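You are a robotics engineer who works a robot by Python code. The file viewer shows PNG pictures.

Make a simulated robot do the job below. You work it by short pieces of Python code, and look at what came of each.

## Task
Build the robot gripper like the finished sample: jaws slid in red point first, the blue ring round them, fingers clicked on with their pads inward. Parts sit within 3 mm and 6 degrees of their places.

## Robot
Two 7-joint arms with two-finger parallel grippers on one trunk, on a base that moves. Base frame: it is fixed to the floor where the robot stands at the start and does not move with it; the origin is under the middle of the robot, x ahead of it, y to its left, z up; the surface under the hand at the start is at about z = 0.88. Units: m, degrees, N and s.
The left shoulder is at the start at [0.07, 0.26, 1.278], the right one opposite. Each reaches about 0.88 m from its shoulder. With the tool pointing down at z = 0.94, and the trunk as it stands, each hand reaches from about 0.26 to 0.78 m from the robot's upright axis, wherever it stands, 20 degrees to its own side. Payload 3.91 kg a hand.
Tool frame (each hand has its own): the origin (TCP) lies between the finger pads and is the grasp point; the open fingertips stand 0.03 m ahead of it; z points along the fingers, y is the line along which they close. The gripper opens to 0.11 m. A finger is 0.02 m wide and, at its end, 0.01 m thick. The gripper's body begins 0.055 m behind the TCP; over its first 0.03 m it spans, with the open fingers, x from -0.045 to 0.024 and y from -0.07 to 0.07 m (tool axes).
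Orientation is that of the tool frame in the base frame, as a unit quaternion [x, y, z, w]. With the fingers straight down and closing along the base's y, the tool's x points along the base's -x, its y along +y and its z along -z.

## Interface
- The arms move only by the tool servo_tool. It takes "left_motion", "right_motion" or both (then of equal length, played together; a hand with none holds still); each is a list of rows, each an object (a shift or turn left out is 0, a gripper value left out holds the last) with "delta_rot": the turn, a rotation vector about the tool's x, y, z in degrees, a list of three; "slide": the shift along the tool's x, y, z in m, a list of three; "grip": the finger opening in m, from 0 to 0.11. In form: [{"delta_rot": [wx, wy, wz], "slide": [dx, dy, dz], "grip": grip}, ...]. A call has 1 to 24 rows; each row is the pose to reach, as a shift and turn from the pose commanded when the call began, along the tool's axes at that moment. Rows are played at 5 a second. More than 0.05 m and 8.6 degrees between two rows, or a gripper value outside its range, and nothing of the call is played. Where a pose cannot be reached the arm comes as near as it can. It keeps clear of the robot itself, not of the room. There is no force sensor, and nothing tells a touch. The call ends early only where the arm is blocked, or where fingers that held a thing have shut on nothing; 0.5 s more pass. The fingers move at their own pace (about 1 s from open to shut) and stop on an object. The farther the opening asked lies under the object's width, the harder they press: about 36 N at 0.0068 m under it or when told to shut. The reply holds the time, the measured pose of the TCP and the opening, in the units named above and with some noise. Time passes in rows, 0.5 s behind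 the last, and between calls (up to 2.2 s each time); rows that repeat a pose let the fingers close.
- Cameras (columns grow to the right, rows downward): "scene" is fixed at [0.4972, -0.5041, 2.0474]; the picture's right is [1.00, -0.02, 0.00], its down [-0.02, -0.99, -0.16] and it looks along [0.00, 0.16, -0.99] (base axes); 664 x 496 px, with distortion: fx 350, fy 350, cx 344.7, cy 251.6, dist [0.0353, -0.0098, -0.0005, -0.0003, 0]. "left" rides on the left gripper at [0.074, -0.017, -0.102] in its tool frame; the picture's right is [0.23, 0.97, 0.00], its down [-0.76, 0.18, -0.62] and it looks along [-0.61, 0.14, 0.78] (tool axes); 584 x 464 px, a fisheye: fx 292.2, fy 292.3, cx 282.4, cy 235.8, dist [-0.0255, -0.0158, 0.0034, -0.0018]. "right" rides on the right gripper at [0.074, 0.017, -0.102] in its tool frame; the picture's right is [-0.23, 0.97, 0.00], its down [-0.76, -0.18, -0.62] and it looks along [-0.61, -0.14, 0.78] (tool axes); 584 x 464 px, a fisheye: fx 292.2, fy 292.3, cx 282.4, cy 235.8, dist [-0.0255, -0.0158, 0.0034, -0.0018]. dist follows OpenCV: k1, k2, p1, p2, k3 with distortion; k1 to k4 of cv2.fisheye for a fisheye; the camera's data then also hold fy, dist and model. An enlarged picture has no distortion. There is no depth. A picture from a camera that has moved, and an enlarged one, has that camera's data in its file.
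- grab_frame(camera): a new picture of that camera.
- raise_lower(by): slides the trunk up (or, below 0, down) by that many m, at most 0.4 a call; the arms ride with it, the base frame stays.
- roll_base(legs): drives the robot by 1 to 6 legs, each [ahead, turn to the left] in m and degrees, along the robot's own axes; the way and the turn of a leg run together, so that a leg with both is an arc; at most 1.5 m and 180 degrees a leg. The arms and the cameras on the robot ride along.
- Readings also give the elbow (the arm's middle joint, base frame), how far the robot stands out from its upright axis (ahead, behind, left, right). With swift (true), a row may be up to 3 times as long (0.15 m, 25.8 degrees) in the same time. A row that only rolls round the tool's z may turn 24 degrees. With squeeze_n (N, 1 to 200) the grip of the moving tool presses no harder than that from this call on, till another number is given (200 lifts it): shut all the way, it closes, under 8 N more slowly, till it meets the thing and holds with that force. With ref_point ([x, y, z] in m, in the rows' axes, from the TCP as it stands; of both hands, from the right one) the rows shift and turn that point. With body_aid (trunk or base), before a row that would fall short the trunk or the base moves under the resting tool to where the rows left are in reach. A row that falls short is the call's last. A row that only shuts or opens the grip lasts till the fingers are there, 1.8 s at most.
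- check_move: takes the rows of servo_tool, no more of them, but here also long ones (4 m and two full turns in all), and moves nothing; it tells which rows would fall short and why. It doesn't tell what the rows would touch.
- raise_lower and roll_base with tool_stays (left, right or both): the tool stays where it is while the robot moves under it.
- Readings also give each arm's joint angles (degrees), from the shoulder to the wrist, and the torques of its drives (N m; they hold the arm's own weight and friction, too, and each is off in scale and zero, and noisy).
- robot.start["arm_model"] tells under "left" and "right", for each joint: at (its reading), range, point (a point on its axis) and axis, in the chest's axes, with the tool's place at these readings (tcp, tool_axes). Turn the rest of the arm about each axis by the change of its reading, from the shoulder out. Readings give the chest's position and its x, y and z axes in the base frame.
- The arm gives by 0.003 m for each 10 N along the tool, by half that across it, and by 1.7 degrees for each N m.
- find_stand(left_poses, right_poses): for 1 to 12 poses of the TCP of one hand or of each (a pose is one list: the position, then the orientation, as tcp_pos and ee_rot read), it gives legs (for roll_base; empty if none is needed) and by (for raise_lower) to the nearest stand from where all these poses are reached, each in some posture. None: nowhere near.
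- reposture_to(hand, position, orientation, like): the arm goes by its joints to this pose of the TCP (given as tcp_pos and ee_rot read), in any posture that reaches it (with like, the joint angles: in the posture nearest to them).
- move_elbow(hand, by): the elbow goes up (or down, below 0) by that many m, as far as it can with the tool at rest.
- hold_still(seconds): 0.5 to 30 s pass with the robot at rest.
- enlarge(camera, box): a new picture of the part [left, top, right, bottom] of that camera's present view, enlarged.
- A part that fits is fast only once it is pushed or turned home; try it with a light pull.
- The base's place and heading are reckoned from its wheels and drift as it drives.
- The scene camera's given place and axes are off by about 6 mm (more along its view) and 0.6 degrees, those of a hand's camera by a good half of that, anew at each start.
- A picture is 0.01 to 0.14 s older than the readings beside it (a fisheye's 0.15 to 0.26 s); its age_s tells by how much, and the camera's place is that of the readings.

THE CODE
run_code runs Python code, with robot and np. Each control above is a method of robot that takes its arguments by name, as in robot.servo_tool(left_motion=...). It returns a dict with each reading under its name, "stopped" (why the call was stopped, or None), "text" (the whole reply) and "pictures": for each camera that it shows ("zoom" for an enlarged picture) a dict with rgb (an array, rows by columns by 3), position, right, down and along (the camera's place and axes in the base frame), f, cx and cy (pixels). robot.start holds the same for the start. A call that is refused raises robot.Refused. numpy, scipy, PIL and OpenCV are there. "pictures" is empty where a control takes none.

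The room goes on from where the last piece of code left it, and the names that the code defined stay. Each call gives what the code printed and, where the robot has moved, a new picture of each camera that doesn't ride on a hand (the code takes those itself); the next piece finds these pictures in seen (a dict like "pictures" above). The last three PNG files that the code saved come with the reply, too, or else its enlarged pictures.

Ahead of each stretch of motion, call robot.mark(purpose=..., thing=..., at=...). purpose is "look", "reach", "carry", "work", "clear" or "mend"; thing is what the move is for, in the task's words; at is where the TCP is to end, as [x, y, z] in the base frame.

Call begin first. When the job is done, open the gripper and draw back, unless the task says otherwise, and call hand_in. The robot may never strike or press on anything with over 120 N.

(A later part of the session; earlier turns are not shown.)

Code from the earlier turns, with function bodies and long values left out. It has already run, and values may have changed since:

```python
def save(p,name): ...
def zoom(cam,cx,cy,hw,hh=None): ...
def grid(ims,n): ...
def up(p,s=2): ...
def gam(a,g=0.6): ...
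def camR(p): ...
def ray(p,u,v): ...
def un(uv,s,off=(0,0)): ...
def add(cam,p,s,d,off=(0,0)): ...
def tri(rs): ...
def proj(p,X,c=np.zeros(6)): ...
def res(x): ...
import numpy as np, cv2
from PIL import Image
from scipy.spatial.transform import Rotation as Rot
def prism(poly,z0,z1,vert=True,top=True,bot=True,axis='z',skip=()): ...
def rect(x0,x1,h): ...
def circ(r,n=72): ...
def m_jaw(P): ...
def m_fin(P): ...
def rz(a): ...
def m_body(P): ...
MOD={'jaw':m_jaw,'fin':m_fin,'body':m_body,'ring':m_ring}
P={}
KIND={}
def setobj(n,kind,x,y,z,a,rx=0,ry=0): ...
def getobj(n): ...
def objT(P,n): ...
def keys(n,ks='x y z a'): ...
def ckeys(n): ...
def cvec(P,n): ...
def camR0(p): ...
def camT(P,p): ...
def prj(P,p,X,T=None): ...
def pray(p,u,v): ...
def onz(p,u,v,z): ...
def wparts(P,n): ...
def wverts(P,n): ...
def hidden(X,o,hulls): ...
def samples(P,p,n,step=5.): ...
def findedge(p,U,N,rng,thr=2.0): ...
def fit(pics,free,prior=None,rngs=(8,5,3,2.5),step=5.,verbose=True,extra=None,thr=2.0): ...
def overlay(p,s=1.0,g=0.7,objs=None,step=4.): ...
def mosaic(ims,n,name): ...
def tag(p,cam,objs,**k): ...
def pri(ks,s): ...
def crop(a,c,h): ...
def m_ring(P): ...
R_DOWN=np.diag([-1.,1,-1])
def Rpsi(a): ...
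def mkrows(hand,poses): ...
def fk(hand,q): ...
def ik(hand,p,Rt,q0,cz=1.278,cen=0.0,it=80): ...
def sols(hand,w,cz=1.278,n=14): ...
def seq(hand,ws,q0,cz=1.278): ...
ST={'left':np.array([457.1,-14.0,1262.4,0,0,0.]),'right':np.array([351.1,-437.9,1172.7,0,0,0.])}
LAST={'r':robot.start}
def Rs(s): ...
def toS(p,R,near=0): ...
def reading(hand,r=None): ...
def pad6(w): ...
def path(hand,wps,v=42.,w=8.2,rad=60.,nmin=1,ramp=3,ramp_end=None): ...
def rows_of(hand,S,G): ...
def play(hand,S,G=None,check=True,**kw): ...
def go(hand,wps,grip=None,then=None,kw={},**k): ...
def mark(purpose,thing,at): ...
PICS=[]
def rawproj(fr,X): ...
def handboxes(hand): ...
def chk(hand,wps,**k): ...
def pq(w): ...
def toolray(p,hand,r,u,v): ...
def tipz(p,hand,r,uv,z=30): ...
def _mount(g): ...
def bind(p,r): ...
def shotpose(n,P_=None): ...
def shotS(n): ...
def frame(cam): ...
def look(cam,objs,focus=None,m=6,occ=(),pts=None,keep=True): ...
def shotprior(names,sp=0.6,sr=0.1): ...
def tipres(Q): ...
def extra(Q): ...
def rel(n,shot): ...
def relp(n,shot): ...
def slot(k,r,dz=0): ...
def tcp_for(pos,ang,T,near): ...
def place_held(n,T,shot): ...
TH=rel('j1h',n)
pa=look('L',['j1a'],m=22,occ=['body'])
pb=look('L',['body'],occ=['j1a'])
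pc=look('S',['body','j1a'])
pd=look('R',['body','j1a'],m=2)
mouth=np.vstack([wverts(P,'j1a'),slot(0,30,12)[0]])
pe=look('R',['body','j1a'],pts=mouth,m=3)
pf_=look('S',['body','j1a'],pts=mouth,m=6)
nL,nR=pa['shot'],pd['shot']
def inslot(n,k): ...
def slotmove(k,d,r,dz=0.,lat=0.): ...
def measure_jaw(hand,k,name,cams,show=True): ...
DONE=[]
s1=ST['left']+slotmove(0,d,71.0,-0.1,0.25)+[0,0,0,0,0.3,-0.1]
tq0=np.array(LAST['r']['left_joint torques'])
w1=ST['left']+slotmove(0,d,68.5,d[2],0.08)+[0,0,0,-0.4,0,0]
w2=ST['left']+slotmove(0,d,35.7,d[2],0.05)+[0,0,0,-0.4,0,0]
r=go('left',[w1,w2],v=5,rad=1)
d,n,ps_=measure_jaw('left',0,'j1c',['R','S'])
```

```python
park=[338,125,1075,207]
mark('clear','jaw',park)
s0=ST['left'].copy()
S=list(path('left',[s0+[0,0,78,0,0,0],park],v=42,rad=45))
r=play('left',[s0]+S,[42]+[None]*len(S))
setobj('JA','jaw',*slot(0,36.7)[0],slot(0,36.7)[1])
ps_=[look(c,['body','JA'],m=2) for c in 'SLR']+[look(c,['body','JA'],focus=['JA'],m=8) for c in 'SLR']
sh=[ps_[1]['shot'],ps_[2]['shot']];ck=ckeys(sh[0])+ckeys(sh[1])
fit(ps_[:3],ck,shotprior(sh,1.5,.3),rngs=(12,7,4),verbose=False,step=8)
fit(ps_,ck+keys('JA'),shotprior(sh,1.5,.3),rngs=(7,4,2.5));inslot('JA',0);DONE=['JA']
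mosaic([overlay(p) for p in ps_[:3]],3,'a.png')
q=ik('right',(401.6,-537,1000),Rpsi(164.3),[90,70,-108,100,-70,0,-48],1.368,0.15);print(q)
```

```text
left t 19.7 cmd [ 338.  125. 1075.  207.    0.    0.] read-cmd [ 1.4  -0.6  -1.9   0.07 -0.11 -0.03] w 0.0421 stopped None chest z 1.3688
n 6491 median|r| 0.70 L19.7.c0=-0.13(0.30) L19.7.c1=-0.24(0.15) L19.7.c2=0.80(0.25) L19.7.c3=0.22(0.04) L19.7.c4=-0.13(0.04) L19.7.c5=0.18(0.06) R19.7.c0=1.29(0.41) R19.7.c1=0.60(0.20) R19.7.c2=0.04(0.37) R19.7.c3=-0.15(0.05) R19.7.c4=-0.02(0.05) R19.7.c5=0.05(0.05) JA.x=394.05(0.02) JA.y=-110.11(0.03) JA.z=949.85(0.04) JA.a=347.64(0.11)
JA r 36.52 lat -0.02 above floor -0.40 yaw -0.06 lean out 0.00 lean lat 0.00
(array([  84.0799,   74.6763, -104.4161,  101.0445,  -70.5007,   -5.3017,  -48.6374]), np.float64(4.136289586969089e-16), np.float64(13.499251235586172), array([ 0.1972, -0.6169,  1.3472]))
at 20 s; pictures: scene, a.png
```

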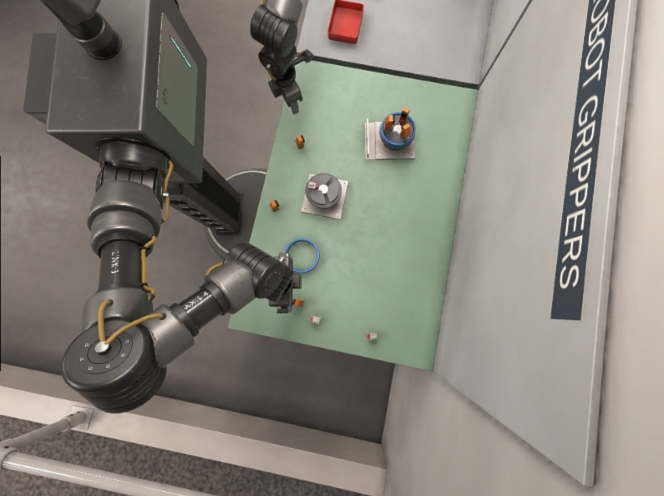

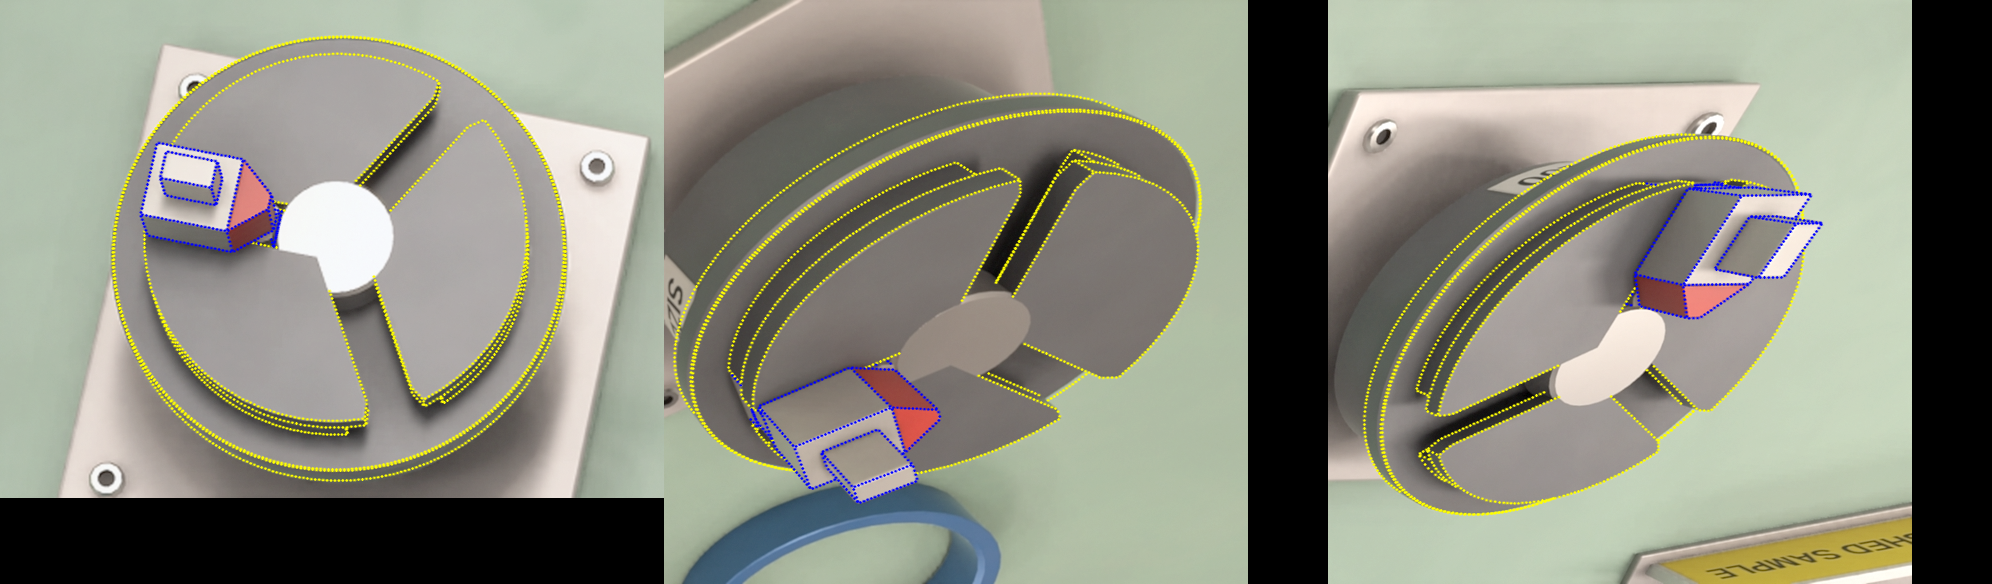

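```python
q0=np.array(LAST['r']['right_joint angles'])
for w,seed in [((401.6,-537,1020,-15.7),[70,75,-90,100,-70,0,130]),((584.3,-591.4,1020,0.25),[85,40,-115,50,-70,20,90])]:
    q1=ik('right',w[:3],Rpsi(w[3]),seed,1.368,0.15)[0];print(q1.round(1))
    for s_ in np.linspace(0,1,7):
        t,R,pts,_=fk('right',q0+(q1-q0)*s_);print('  ',(t+[0,0,1.368]).round(3),R[:,2].round(2),(pts[3]+[0,0,1.368]).round(2))
ST['right']=np.array([350.3,-438.2,1172.2,0,0,0.])
S=chk('right',[(401.6,-537,1000,-15.7),(401.6,-537,925,-15.7),(401.6,-537,1020,-15.7),(520,-150,1020,40),(482,-61,998,47.7)],rad=1)
```

```text
[  88.1   75.4 -105.3  102.6  -73.4   -4.1  132.4]
   [ 0.35  -0.438  1.173] [-0.  0. -1.] [ 0.19 -0.57  1.55]
   [ 0.337 -0.511  1.168] [ 0.08  0.   -1.  ] [ 0.12 -0.6   1.52]
   [ 0.32  -0.55   1.135] [ 0.11  0.04 -0.99] [ 0.07 -0.62  1.47]
   [ 0.317 -0.557  1.087] [ 0.11  0.11 -0.99] [ 0.07 -0.64  1.41]
   [ 0.334 -0.544  1.043] [ 0.08  0.15 -0.99] [ 0.09 -0.64  1.37]
   [ 0.364 -0.53   1.017] [ 0.03  0.12 -0.99] [ 0.14 -0.63  1.34]
   [ 0.402 -0.537  1.02 ] [-0.  0. -1.] [ 0.19 -0.62  1.36]
[  86.8   41.2 -116.5   32.5  -71.6   22.4   85.3]
   [ 0.35  -0.438  1.173] [-0.  0. -1.] [ 0.19 -0.57  1.55]
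   [ 0.359 -0.542  1.147] [ 0.09  0.1  -0.99] [ 0.11 -0.62  1.49]
   [ 0.351 -0.596  1.069] [ 0.12  0.24 -0.96] [ 0.09 -0.64  1.4 ]
   [ 0.363 -0.591  0.977] [ 0.09  0.36 -0.93] [ 0.12 -0.63  1.31]
   [ 0.407 -0.564  0.916] [ 0.    0.4  -0.92] [ 0.2  -0.6   1.27]
   [ 0.483 -0.559  0.92 ] [-0.06  0.28 -0.96] [ 0.29 -0.55  1.28]
   [ 0.584 -0.591  1.02 ] [-0.  0. -1.] [ 0.37 -0.49  1.34]
24 right hand would fall short: row 7, 15, 16, 17, 18, 19, 20, 21, 22, 23, 24 (row 7: joint 1 at its end (1 is at the shoulder); short by 0.022 m and 0.0 degrees; another posture of the arm reaches the last pose; with body_aid the robot looks for a place from which the rows are in reach)
at 20 s; pictures: scene
```

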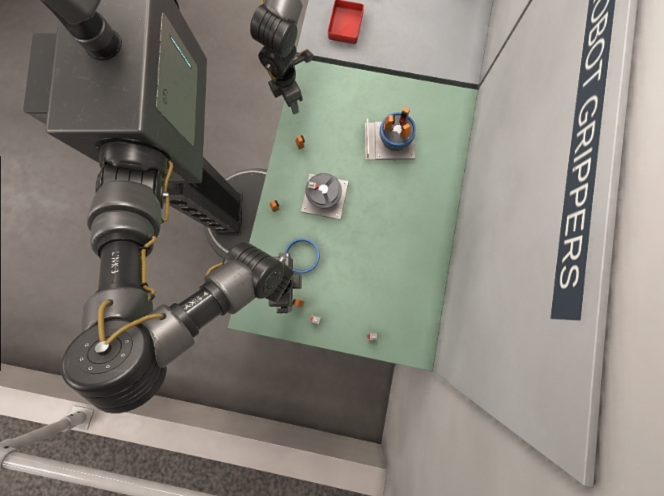

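```python
j=getobj('j2');w=(j[0],j[1],1035,j[3]-180)
q1=ik('right',w[:3],Rpsi(w[3]),[70,75,-90,100,-70,0,130],1.368,0.15)[0]
mark('reach','jaw',[j[0],j[1],925])
r=robot.reposture_to(hand='right',position=pq(w)[:3],orientation=pq(w)[3:],like=q1.tolist());LAST['r']=r;print(r['text'])
ST['right']=pad6(w);print(reading('right')-ST['right'])
ps_=[look('R',[k],m=10) for k in ('j2','f3','j3')];n=ps_[0]['shot']
mosaic([frame('R')['rgb']]+[overlay(p) for p in ps_[:2]],3,'a.png')
```

```text
t: 24.1
left_tcp_pos: [0.3392, 0.1243, 1.073]
left_ee_rot: [0.972, 0.234, 0.0, 0.001]
left_width: 0.0421
left_joint angles: [100.5, 13.1, -111.2, 137.6, -69.7, -6.7, 58.5]
left_joint torques: [18.54, 0.06, 5.44, 1.48, -0.09, -0.11, 0.08]
left_elbow: [0.4415, 0.3171, 1.4264]
right_tcp_pos: [0.4002, -0.5372, 1.0356]
right_ee_rot: [0.137, 0.991, 0.002, 0.0]
right_width: 0.1099
right_joint angles: [89.3, 76.1, -103.4, 103.7, -76.2, -3.4, 132.9]
right_joint torques: [11.02, -0.64, 7.0, -0.61, -0.01, 0.03, 0.02]
right_elbow: [0.1897, -0.6213, 1.3586]
trunk travel left (down, up): [-0.878, 0.062]
robot x, y, heading: [0.0017, -0.0012, 0.1]
stands out: [0.513, 0.284, 0.398, 0.69]
chest position: [0.0001, -0.0013, 1.369]
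chest axes: [[1.0, 0.0, 0.0], [0.0, 1.0, 0.0002], [0.0, -0.0002, 1.0]]
[-1.3636 -0.1105  0.6    -0.0509  0.2269 -0.0314]
at 24 s; pictures: scene, a.png
```

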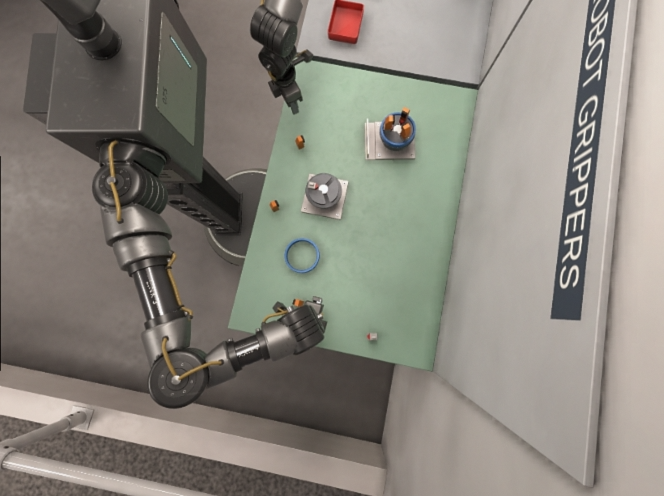

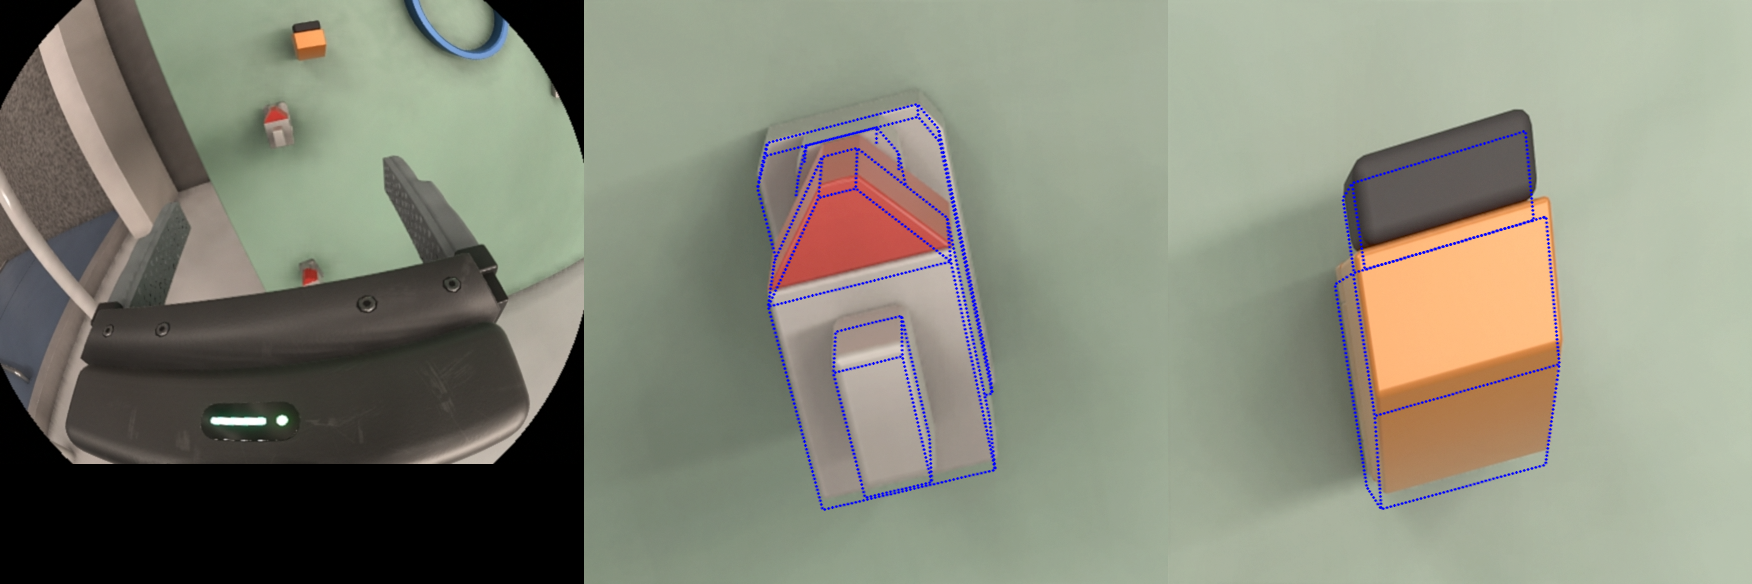

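```python
PICS[:]=[p for p in PICS if not any(p is q for q in ps_)]
fit(ps_[:2],ckeys(n),shotprior([n],1,.15),rngs=(25,14,8,4),verbose=False);print(shotS(n)-ST['right']);relp('j2',n)
off=np.array([0,0,0.3,0,0,0])
tg=pad6([j[0],j[1],P['ZT']+45.2,j[3]-180])-off
r=go('right',[tg],grip=44,v=25)
def precheck(hand,name):
    cam=hand[0].upper();pa=look(cam,[name],m=22);n=pa['shot']
    fit([pa],ckeys(n),shotprior([n],1,.15),rngs=(22,12,6,3),verbose=True);print('true-cmd',(shotS(n)-ST[hand]).round(2));relp(name,n)
    return pa,rel(name,n)
pa,(t,R)=precheck('right','j2');ims=[overlay(pa)];pR44=pa;rR44=r
if abs(t[0])<2 and abs(t[1])<1.5 and 43.8<t[2]<47:
    r=play('right',[ST['right']],[0])
    setobj('j2h','jaw',*getobj('j2'));pa=look('R',['j2h'],m=22);n=pa['shot']
    fit([pa],keys('j2h','x y z'),rngs=(20,10,5),verbose=False);fit([pa],keys('j2h','x y z a rx ry'),rngs=(8,4,3));relp('j2h',n);ims.append(overlay(pa))
mosaic(ims,2,'a.png')
```

```text
[ 0.4113  0.0366 -0.5865 -0.0529  0.1573 -0.1297]
j2 in tool [  0.61  -0.65 155.02] yaw -179.95 tilt [-0.08  0.19]
right t 26.3 cmd [ 401.56 -537.09  924.3   -15.69    0.      0.  ] read-cmd [ 0.14 -0.61 -0.   -0.05  0.23 -0.03] w 0.0445 stopped None chest z 1.369
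n 668 median|r| 0.74 R26.3.c0=0.71(0.08) R26.3.c1=0.13(0.06) R26.3.c2=-0.17(0.16) R26.3.c3=-0.11(0.07) R26.3.c4=0.14(0.09) R26.3.c5=-0.16(0.09)
true-cmd [ 1.12 -0.9  -1.07 -0.16  0.12  0.19]
j2 in tool [ 1.16  0.51 43.85] yaw -179.84 tilt [0.21 0.06]
right t 27.9 cmd [ 401.56 -537.09  924.3   -15.69    0.      0.  ] read-cmd [ 0.44 -0.11  0.2  -0.05  0.23 -0.03] w 0.0195 stopped None chest z 1.3684
n 532 median|r| 0.68 j2h.x=401.25(0.06) j2h.y=-536.56(0.07) j2h.z=880.83(0.17) j2h.a=164.18(0.16) j2h.rx=0.04(0.10) j2h.ry=-0.28(0.10)
j2h in tool [ 0.91 -0.15 43.35] yaw 179.92 tilt [0.42 0.09]
at 28 s; pictures: scene, a.png
```

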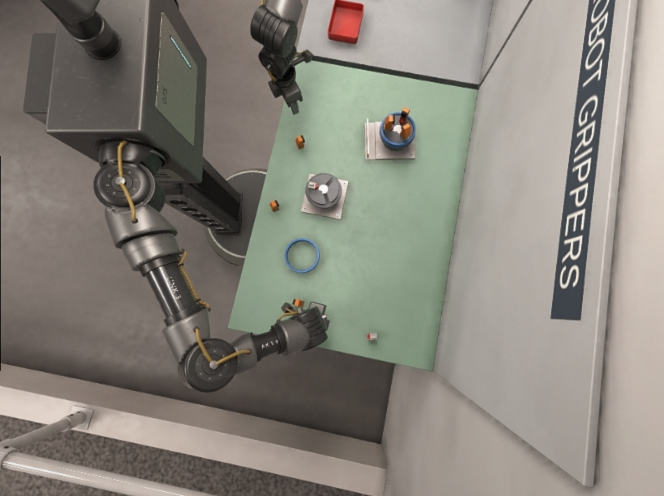

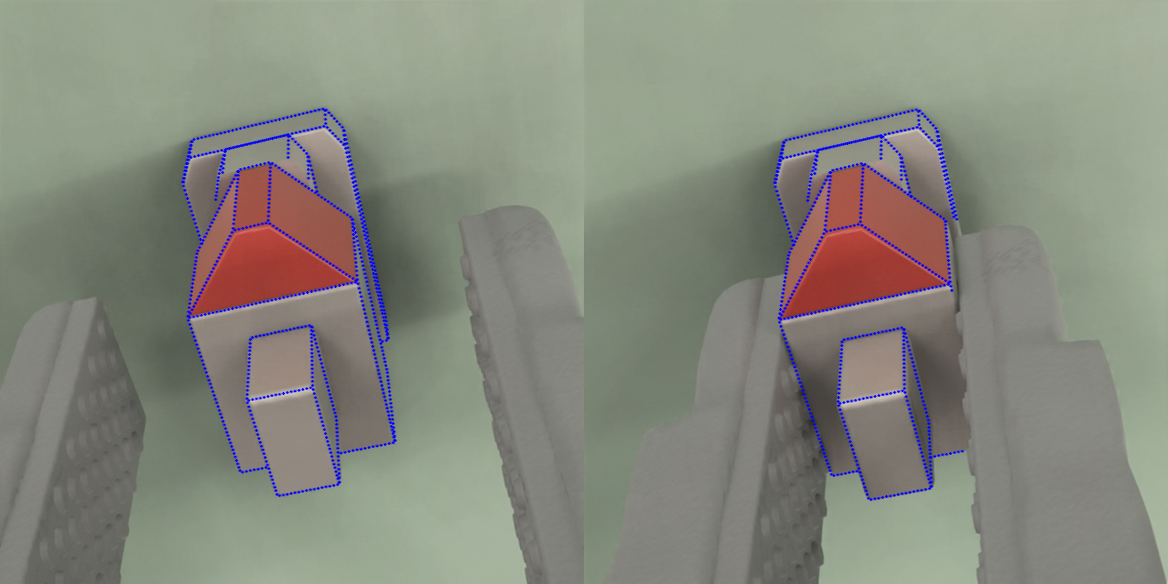

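```python
def m_pads(P):
    h=P['tip_hw'];y=P['pw']/2+P['tip_d']
    return [prism([(-h,g*y),(h,g*y),(h,g*(y+2.7)),(-h,g*(y+2.7))],-P['tip_z'],0) for g in (1,-1)]
MOD['pads']=m_pads
def padsat(shot,w): P['pw']=w;setobj('pads','pads',*shotS(shot))
padsat(pR44['shot'],44.5);xo=pR44.pop('xocc');a=overlay(pR44,2.,objs=['pads']);pR44['xocc']=xo
padsat('L12.4',19.3);xo=pe.pop('xocc');b=overlay(pe,1.3,objs=['pads']);pe['xocc']=xo
mosaic([a[300:1000,100:1090],b],2,'a.png')
```

```text
at 28 s; pictures: a.png
```

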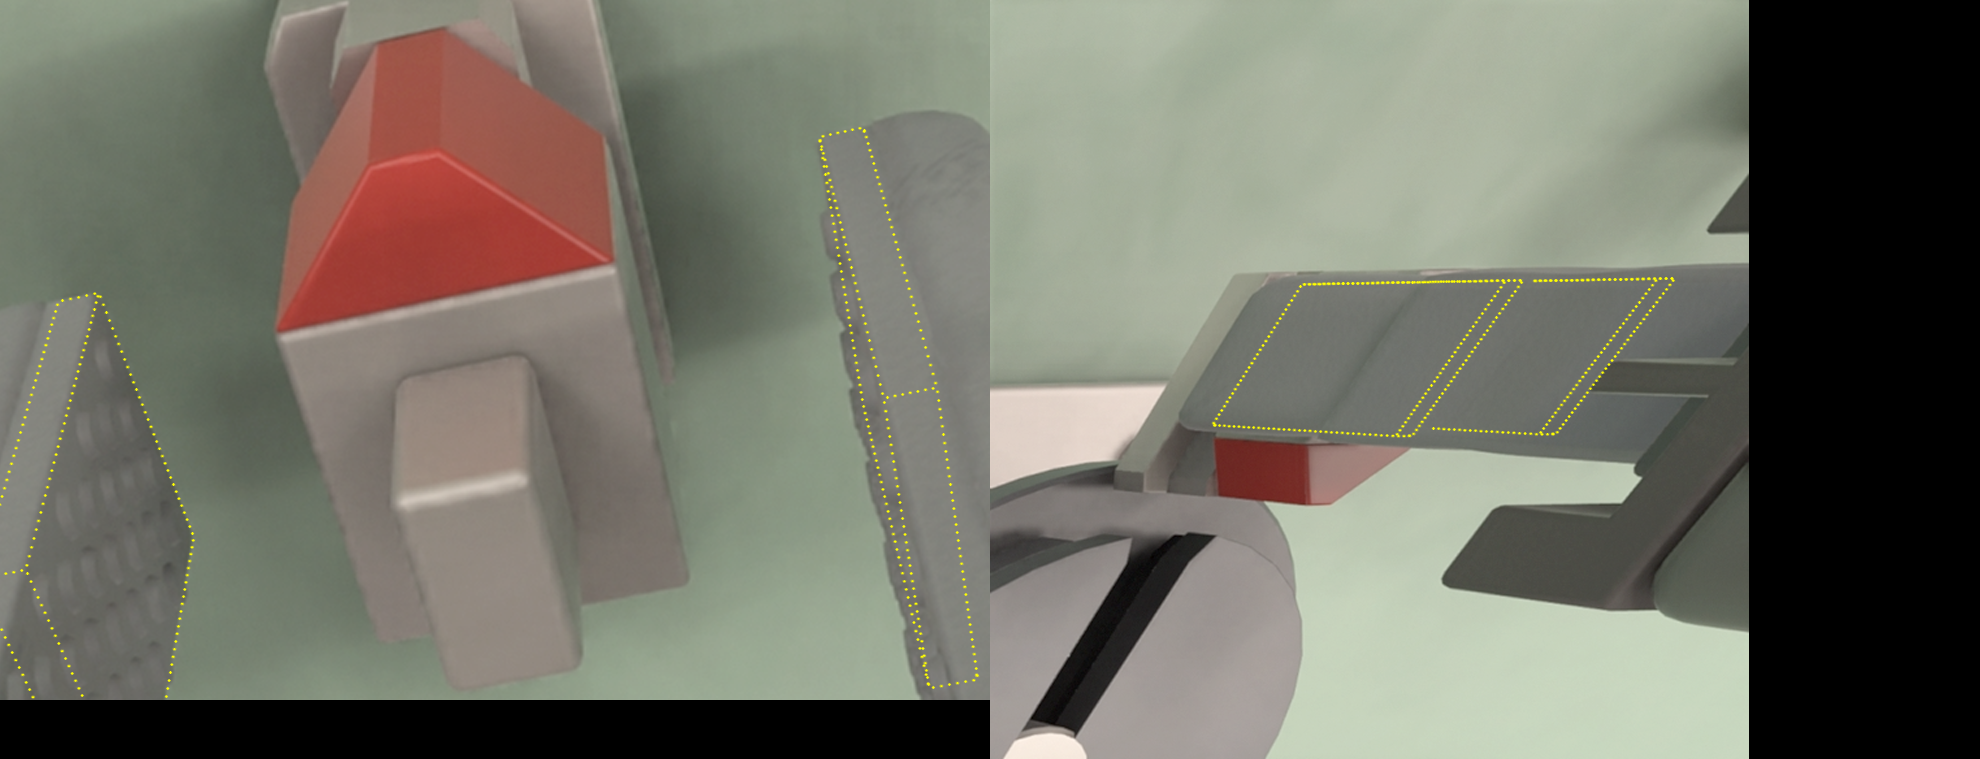

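```python
TH=rel('j2h',n);TH=(TH[0]+np.array([-0.3,0,0.6]),Rot.from_rotvec(np.radians([0,0.25,0])).as_matrix()@np.diag([1.,-1,-1]));print(np.degrees(TH[1][:2,2]))
off=np.array([0.5,-0.3,-0.3,0,0.1,0])
tg=tcp_for(*slot(2,77,3),TH,48)-off;w2=tcp_for(*slot(2,105,22),TH,48)-off;print(tg,w2)
mark('carry','jaw',tcp_for(*slot(2,36.4),TH,48))
wps=[[403,-535,1010,-15],[535,-170,1030,38],w2,tg]
S=path('right',wps,rad=[60,70,25],v=46);print(S[:,:4].round(0).tolist())
r=go('right',wps,rad=[60,70,25],v=46)
d,n,ps_=measure_jaw('right',2,'j2a',['L','S'])
```

```text
[-0.25  0.  ]
[481.2203 -60.2459 997.4991  47.6989   0.0849  -0.1683] [ 500.065   -39.5365 1016.4991   47.6989    0.0849   -0.1683]
[[402.0, -537.0, 936.0, -16.0], [402.0, -535.0, 962.0, -15.0], [409.0, -519.0, 998.0, -13.0], [422.0, -482.0, 1013.0, -7.0], [437.0, -441.0, 1015.0, -1.0], [452.0, -400.0, 1017.0, 5.0], [467.0, -359.0, 1020.0, 11.0], [482.0, -318.0, 1022.0, 17.0], [496.0, -277.0, 1024.0, 22.0], [511.0, -236.0, 1026.0, 28.0], [522.0, -194.0, 1028.0, 34.0], [525.0, -150.0, 1027.0, 39.0], [518.0, -107.0, 1024.0, 43.0], [507.0, -66.0, 1019.0, 46.0], [491.0, -51.0, 1007.0, 48.0], [483.0, -58.0, 999.0, 48.0], [481.0, -60.0, 998.0, 48.0], [481.0, -60.0, 997.0, 48.0]]
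right t 32.0 cmd [481.22 -60.25 997.5   47.7    0.08  -0.17] read-cmd [ 0.48  0.55  0.   -0.05  0.01 -0.04] w 0.0195 stopped None chest z 1.3675
j2a r 78.28 lat 1.05 above floor 3.68 yaw -0.11 lean out -0.48 lean lat 0.43
j2a in tool [ 0.85 -0.04 43.53] yaw 179.85 tilt [ 0.3  -0.14]
true-cmd [ 0.55  1.79 -0.04  0.03 -0.34 -0.37]
at 32 s; pictures: scene, a.png
```

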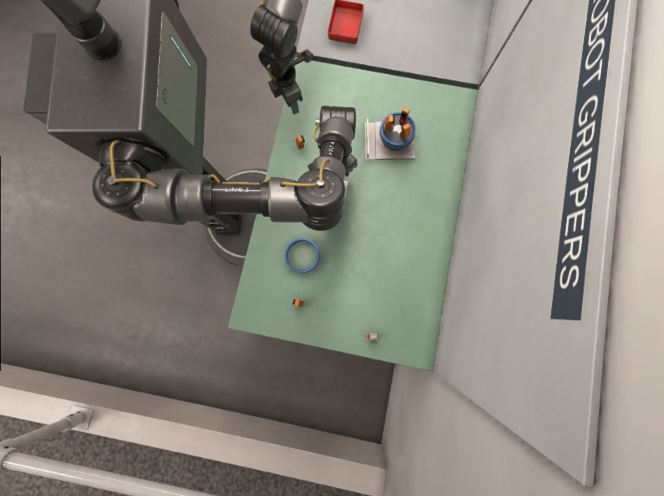

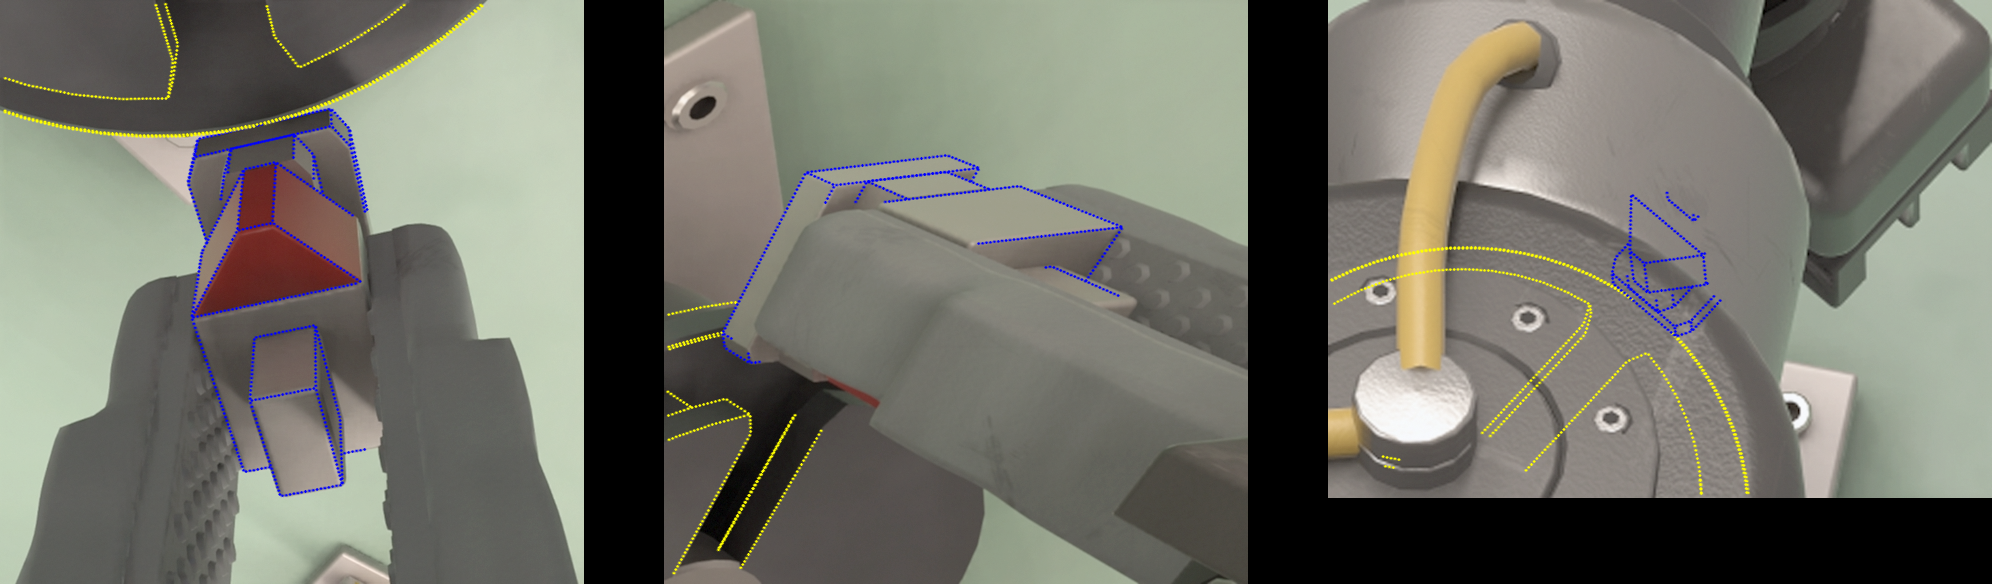

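```python
PICS[:]=[p for p in PICS if not any(p is q for q in ps_)]
d,n,ps_=measure_jaw('right',2,'j2a',['L'],show=False)
TH=rel('j2a',n)
padsat(n,19.5);p=ps_[3];xo=p.pop('xocc');a=overlay(p,3.,objs=['pads'],step=2.5);p['xocc']=xo
Image.fromarray(a[400:1150,100:1200]).save('b.png')
mark('work','jaw',tcp_for(*slot(2,36.4),TH,48))
s1=ST['right']+slotmove(2,d,71.0,-0.05,0.0)
r=go('right',[s1],v=4)
d,n,ps_=measure_jaw('right',2,'j2b',['L'])
```

```text
j2a r 78.29 lat 1.04 above floor 3.66 yaw -0.10 lean out -0.48 lean lat 0.41
j2a in tool [ 0.83 -0.04 43.56] yaw 179.87 tilt [ 0.31 -0.16]
true-cmd [ 0.55  1.78 -0.03  0.02 -0.35 -0.37]
right t 33.4 cmd [477.09 -66.34 993.78  47.7    0.08  -0.17] read-cmd [-0.09  2.54  0.72 -0.05 -0.04  0.06] w 0.0195 stopped None chest z 1.3675
j2b r 69.87 lat -0.54 above floor 0.24 yaw -0.13 lean out -0.71 lean lat 0.15
j2b in tool [ 0.75 -0.03 43.66] yaw 179.84 tilt [ 0.42 -0.33]
true-cmd [ 0.13  0.4   0.36  0.02 -0.2  -0.38]
at 33 s; pictures: scene, b.png, a.png
```

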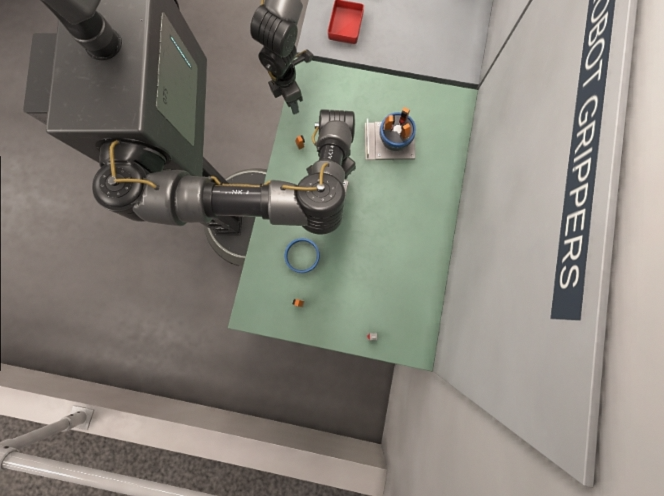

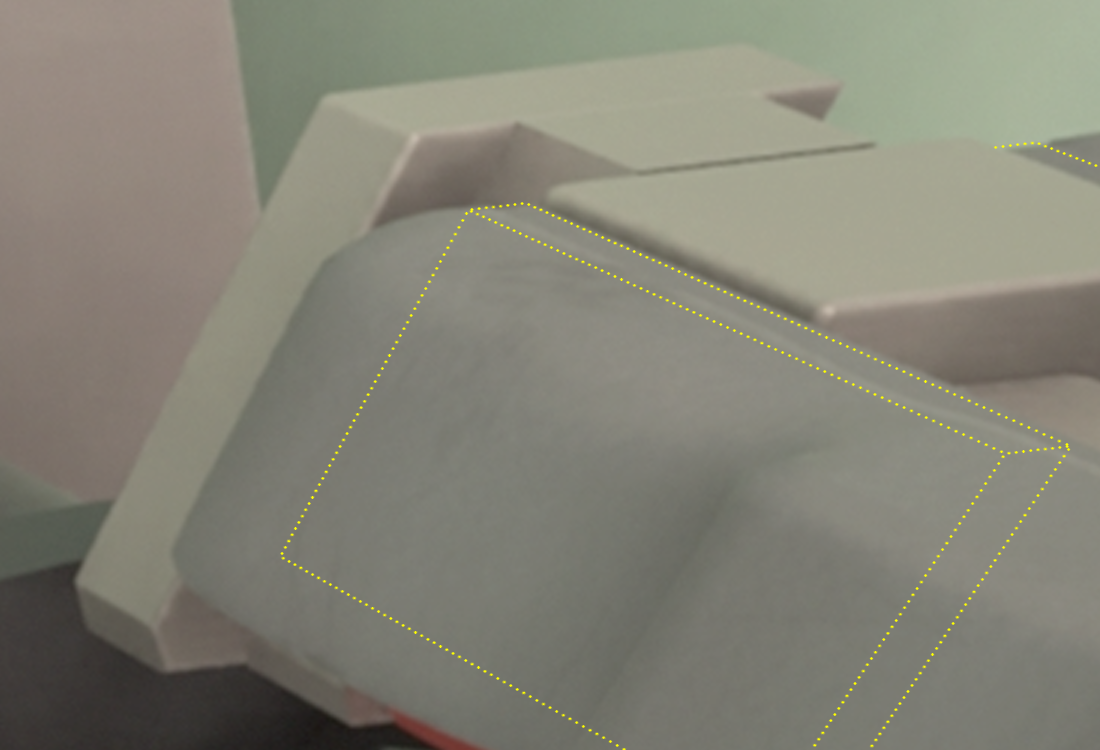

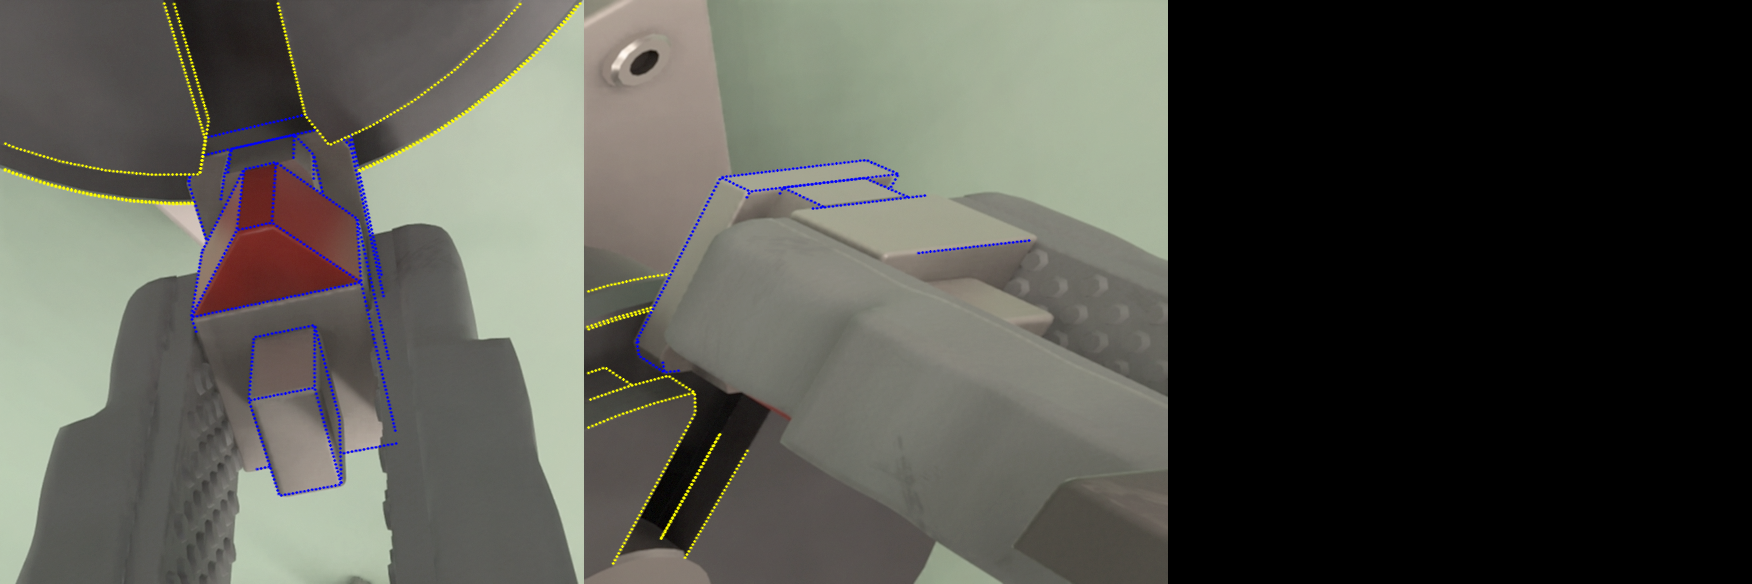

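```python
def handboxes(hand):
    s=ST[hand]+(np.array([1.2,0,-1,0,0,0]) if hand=='left' else np.array([.4,0,0,0,0,0]));R=Rs(s);w=LAST['r'][hand+'_width']*500;out=[]
    def box(x0,x1,y0,y1,z0,z1): return np.array([[x,y,z] for x in(x0,x1) for y in(y0,y1) for z in(z0,z1)])@R.T+s[:3]
    for g in(1,-1): out+=[box(-11.5,11.5,g*(w+.3),g*(w+11),10,31),box(-12,12,g*(w+.3),g*(w+17),-55,10)]
    return out+[box(-45,25,-70,70,-130,-54)]
tq0=np.array(LAST['r']['right_joint torques'])
rot=np.array([0,0,0,0.1,-0.25,0.23])
w1=ST['right']+slotmove(2,d,69.0,-0.15,-0.1)+rot*0.3;w2=ST['right']+slotmove(2,d,36.0,-0.15,-0.05)+rot
r=go('right',[w1,w2],v=5,rad=0.5,ramp=4)
print(tq0,np.array(r['right_joint torques'])-tq0)
d,n,ps_=measure_jaw('right',2,'j2c',['L'])
```

```text
right t 36.0 cmd [453.93 -91.06 993.39  47.8   -0.17   0.06] read-cmd [-0.33 -0.24 -0.19 -0.15  0.22  0.09] w 0.0195 stopped None chest z 1.3675
[22.79 -0.4   7.18 -0.85 -0.07  0.04  0.05] [-1.19 -0.46 -0.2   0.85 -0.11 -0.01  0.  ]
j2c r 37.21 lat -0.43 above floor 0.03 yaw -0.03 lean out -0.84 lean lat -0.37
j2c in tool [ 0.53 -0.04 44.11] yaw -179.98 tilt [ 0.35 -0.37]
true-cmd [ 1.24  0.52  0.98 -0.14  0.53 -0.38]
at 36 s; pictures: scene, a.png
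```

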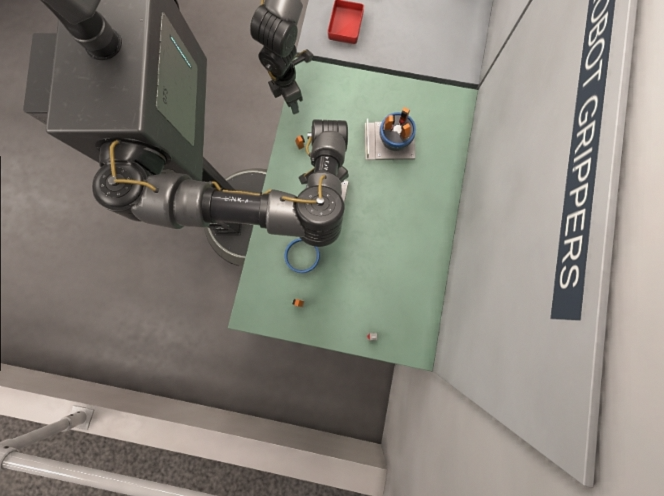

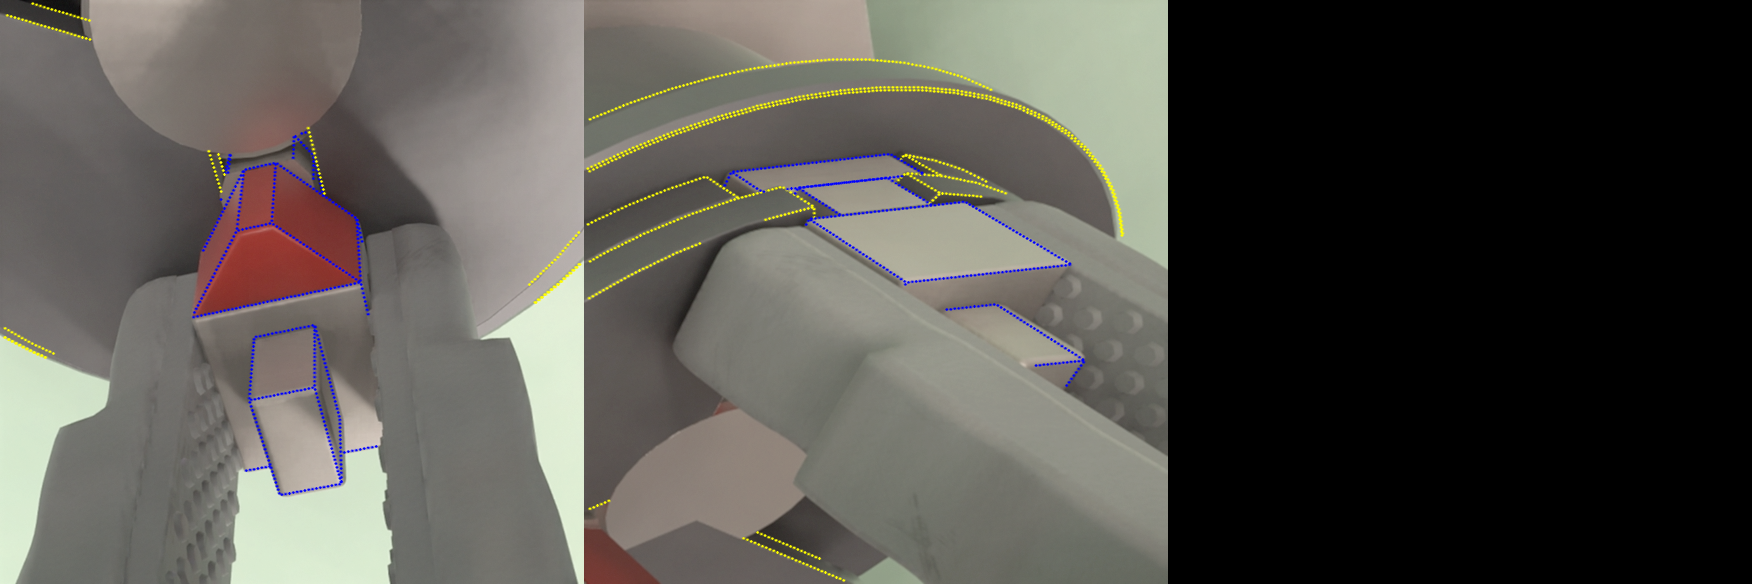

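```python
s0=ST['right'].copy();up_=s0+[0,0,45,0,0,0];up_[4:]=0
mark('clear','jaw',up_)
S=list(path('right',[up_],v=30,ramp=2,ramp_end=2))
r=play('right',[s0]+S,[44]+[None]*len(S))
j=getobj('j3');p=look('S',['j3'],keep=False);fit([p],keys('j3','x y a'),rngs=(6,3));assert np.abs(getobj('j3')-j).max()<1;setobj('j3','jaw',*j)
tg=pad6([j[0],j[1],P['ZT']+46.3,j[3]])
chk('right',[[480,-170,1060,68],tg+[0,0,100,-6,0,0],tg],rad=[40,60],v=46)
mark('reach','jaw',tg)
r=go('right',[[480,-170,1058,68],tg+[0,0,100,-6,0,0],tg+[0,0,45,0,0,0]],rad=[40,60],v=46)
pa,(t,R)=precheck('right','j3')
setobj('JC','jaw',*slot(2,36.9,-0.4)[0],slot(2,36.7)[1]);DONE=['JA','JC']
def survey(names,cams='SL',free='x y z a'):
    ps=[look(c,['body']+DONE,m=2) for c in cams]+[look(c,['body']+DONE,focus=[k],m=8) for c in cams for k in names]
    sh=sorted({p['shot'] for p in ps if p.get('shot')});ck=sum([ckeys(s) for s in sh],[])
    fr=sum([keys(k,free if KIND[k]!='ring' else 'x y z rx ry') for k in names],[])
    fit(ps[:len(cams)],ck+fr,{**shotprior(sh,1.5,.3),**pri(fr,1)},rngs=(12,7,4),verbose=False,step=8)
    fit(ps,ck+fr,shotprior(sh,1.5,.3),rngs=(7,4,2.5),verbose=False);return ps
ps_=survey(['JA','JC']);inslot('JA',0);inslot('JC',2)
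mosaic([overlay(p) for p in [pa]+ps_[:2]],3,'a.png');print(r['right_joint angles'])
```

```text
right t 38.0 cmd [ 453.93  -91.06 1038.39   47.8     0.      0.  ] read-cmd [ 0.27 -0.24  0.81 -0.15  0.06  0.15] w 0.0441 stopped None chest z 1.3667
n 334 median|r| 0.52 j3.x=584.36(0.04) j3.y=-591.47(0.03) j3.a=180.09(0.20)
22 every row is in reach
right t 42.5 cmd [ 584.32 -591.42  970.7   180.25    0.      0.  ] read-cmd [ 0.18 -0.58  0.6  -0.03  0.23  0.12] w 0.0441 stopped None chest z 1.3684
n 551 median|r| 0.84 R42.5.c0=0.53(0.17) R42.5.c1=0.42(0.09) R42.5.c2=0.17(0.20) R42.5.c3=0.18(0.07) R42.5.c4=0.22(0.10) R42.5.c5=0.02(0.09)
true-cmd [ 1.47 -0.32  0.9   0.01  0.38  0.37]
j3 in tool [-0.88  0.28 92.21] yaw -0.01 tilt [-0.37 -0.38]
JA r 36.49 lat -0.08 above floor -0.61 yaw -0.34 lean out 0.00 lean lat 0.00
JC r 36.34 lat -0.05 above floor -0.56 yaw -0.13 lean out 0.00 lean lat 0.00
[83.4, 38.3, -129.7, 31.9, -58.7, 32.7, -85.4]
at 43 s; pictures: scene, a.png
```

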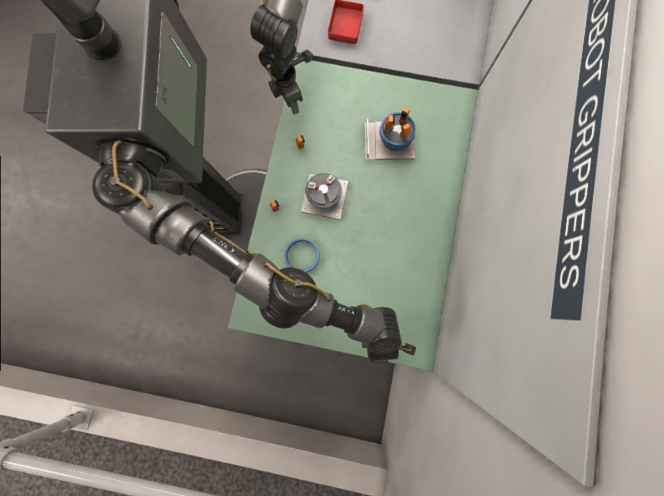

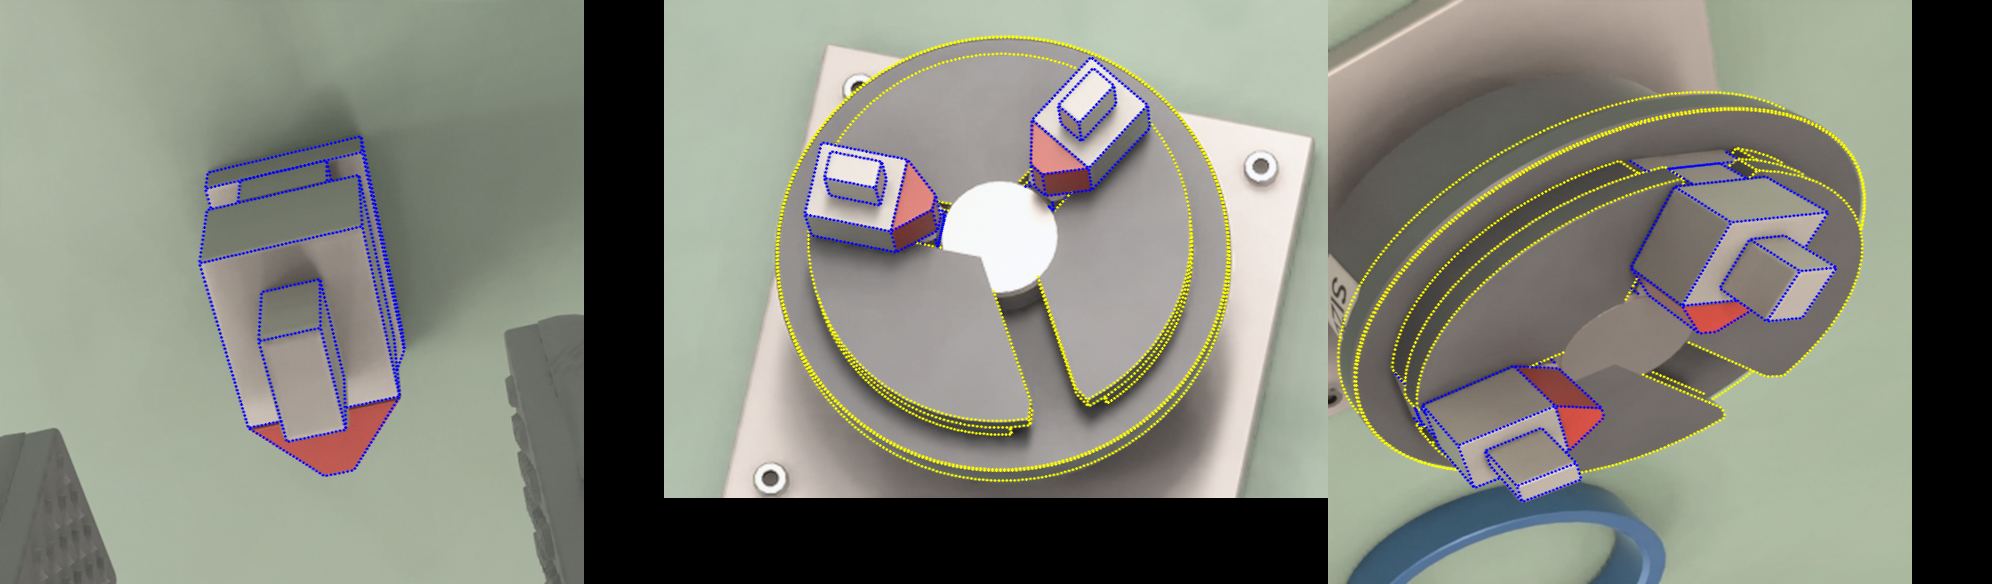

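```python
def grasp(hand,name,t,zt,xt=0.,v=22):
    cam=hand[0].upper();R=Rs(ST[hand]);o=getobj(name);s=shotS(frame(cam)['shot'])
    want=o[:3]+np.array([0,0,zt])-xt*R[:,0]
    tg=ST[hand]+np.r_[want-s[:3],0,0,0]
    r=go(hand,[tg],v=v,then=0,ramp=2,ramp_end=3)
    h=name+'h';setobj(h,KIND[name],*o);pa=look(cam,[h],m=22);n=pa['shot']
    fit([pa],keys(h,'x y z'),pri(keys(h,'x y z'),1),rngs=(20,10,5),verbose=False);fit([pa],keys(h,'x y z a rx ry'),rngs=(8,4,3));relp(h,n)
    return pa,rel(h,n)
pa,TH=grasp('right','j3',t,45.3,-0.3)
mosaic([overlay(pa)],1,'a.png')
```

```text
right t 45.0 cmd [ 583.16 -591.1   923.8   180.25    0.      0.  ] read-cmd [ 0.24 -0.4   0.8  -0.25  0.23 -0.11] w 0.0194 stopped None chest z 1.3684
n 470 median|r| 0.59 j3h.x=584.97(0.08) j3h.y=-591.39(0.06) j3h.z=880.29(0.16) j3h.a=180.01(0.14) j3h.rx=0.19(0.09) j3h.ry=0.42(0.10)
j3h in tool [ 1.01  0.25 43.85] yaw -0.05 tilt [ 0.64 -0.04]
at 45 s; pictures: scene, a.png
```

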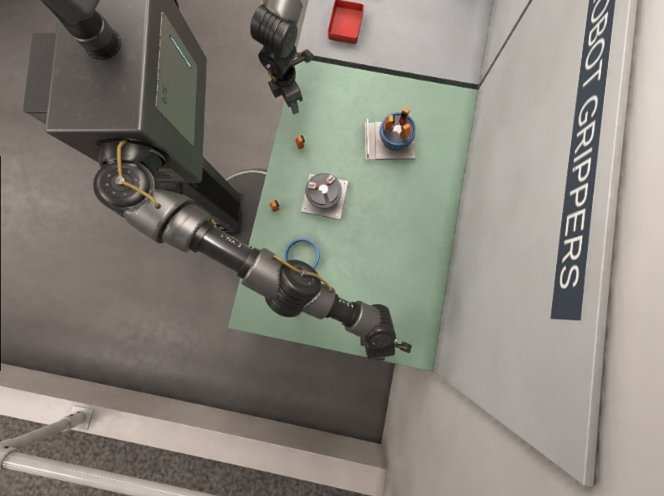

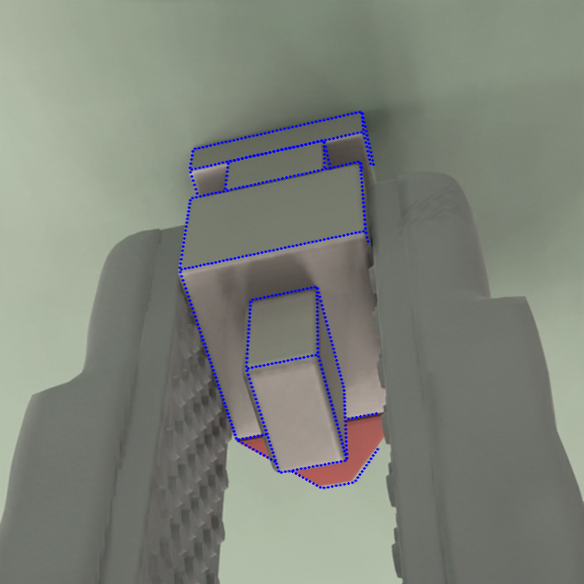

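```python
TH=(TH[0]+np.array([-0.4,-0.1,0.4]),Rot.from_rotvec(np.radians([0,-0.2,0])).as_matrix()@R_DOWN);print(np.degrees(TH[1][:2,2]))
off=np.array([0.6,0.3,0.2,0,0,-0.1])
tg=tcp_for(*slot(1,77,3),TH,108)-off;w2=tcp_for(*slot(1,115,20),TH,108)-off;print(tg,w2)
mark('carry','jaw',tcp_for(*slot(1,36.4),TH,108))
wps=[[580,-587,1005,179],w2,tg]
r=go('right',wps,rad=[60,30],v=46)
d,n,ps_=measure_jaw('right',1,'j3a',['L'])
```

```text
[0.2 0. ]
[ 452.449  -190.795   997.2928  107.6989   -0.1905    0.0392] [ 464.0016 -226.9963 1014.2928  107.6989   -0.1905    0.0392]
right t 48.2 cmd [ 452.45 -190.79  997.29  107.7    -0.19    0.04] read-cmd [ 0.45 -0.31  0.01 -0.04 -0.06  0.  ] w 0.0194 stopped None chest z 1.3685
j3a r 78.07 lat 0.15 above floor 2.29 yaw 0.04 lean out -0.54 lean lat 0.48
j3a in tool [ 0.92  0.18 44.34] yaw -0.04 tilt [-0.54 -0.22]
true-cmd [ 1.23 -0.45 -0.42  0.08  0.12  0.2 ]
at 48 s; pictures: scene, a.png
```

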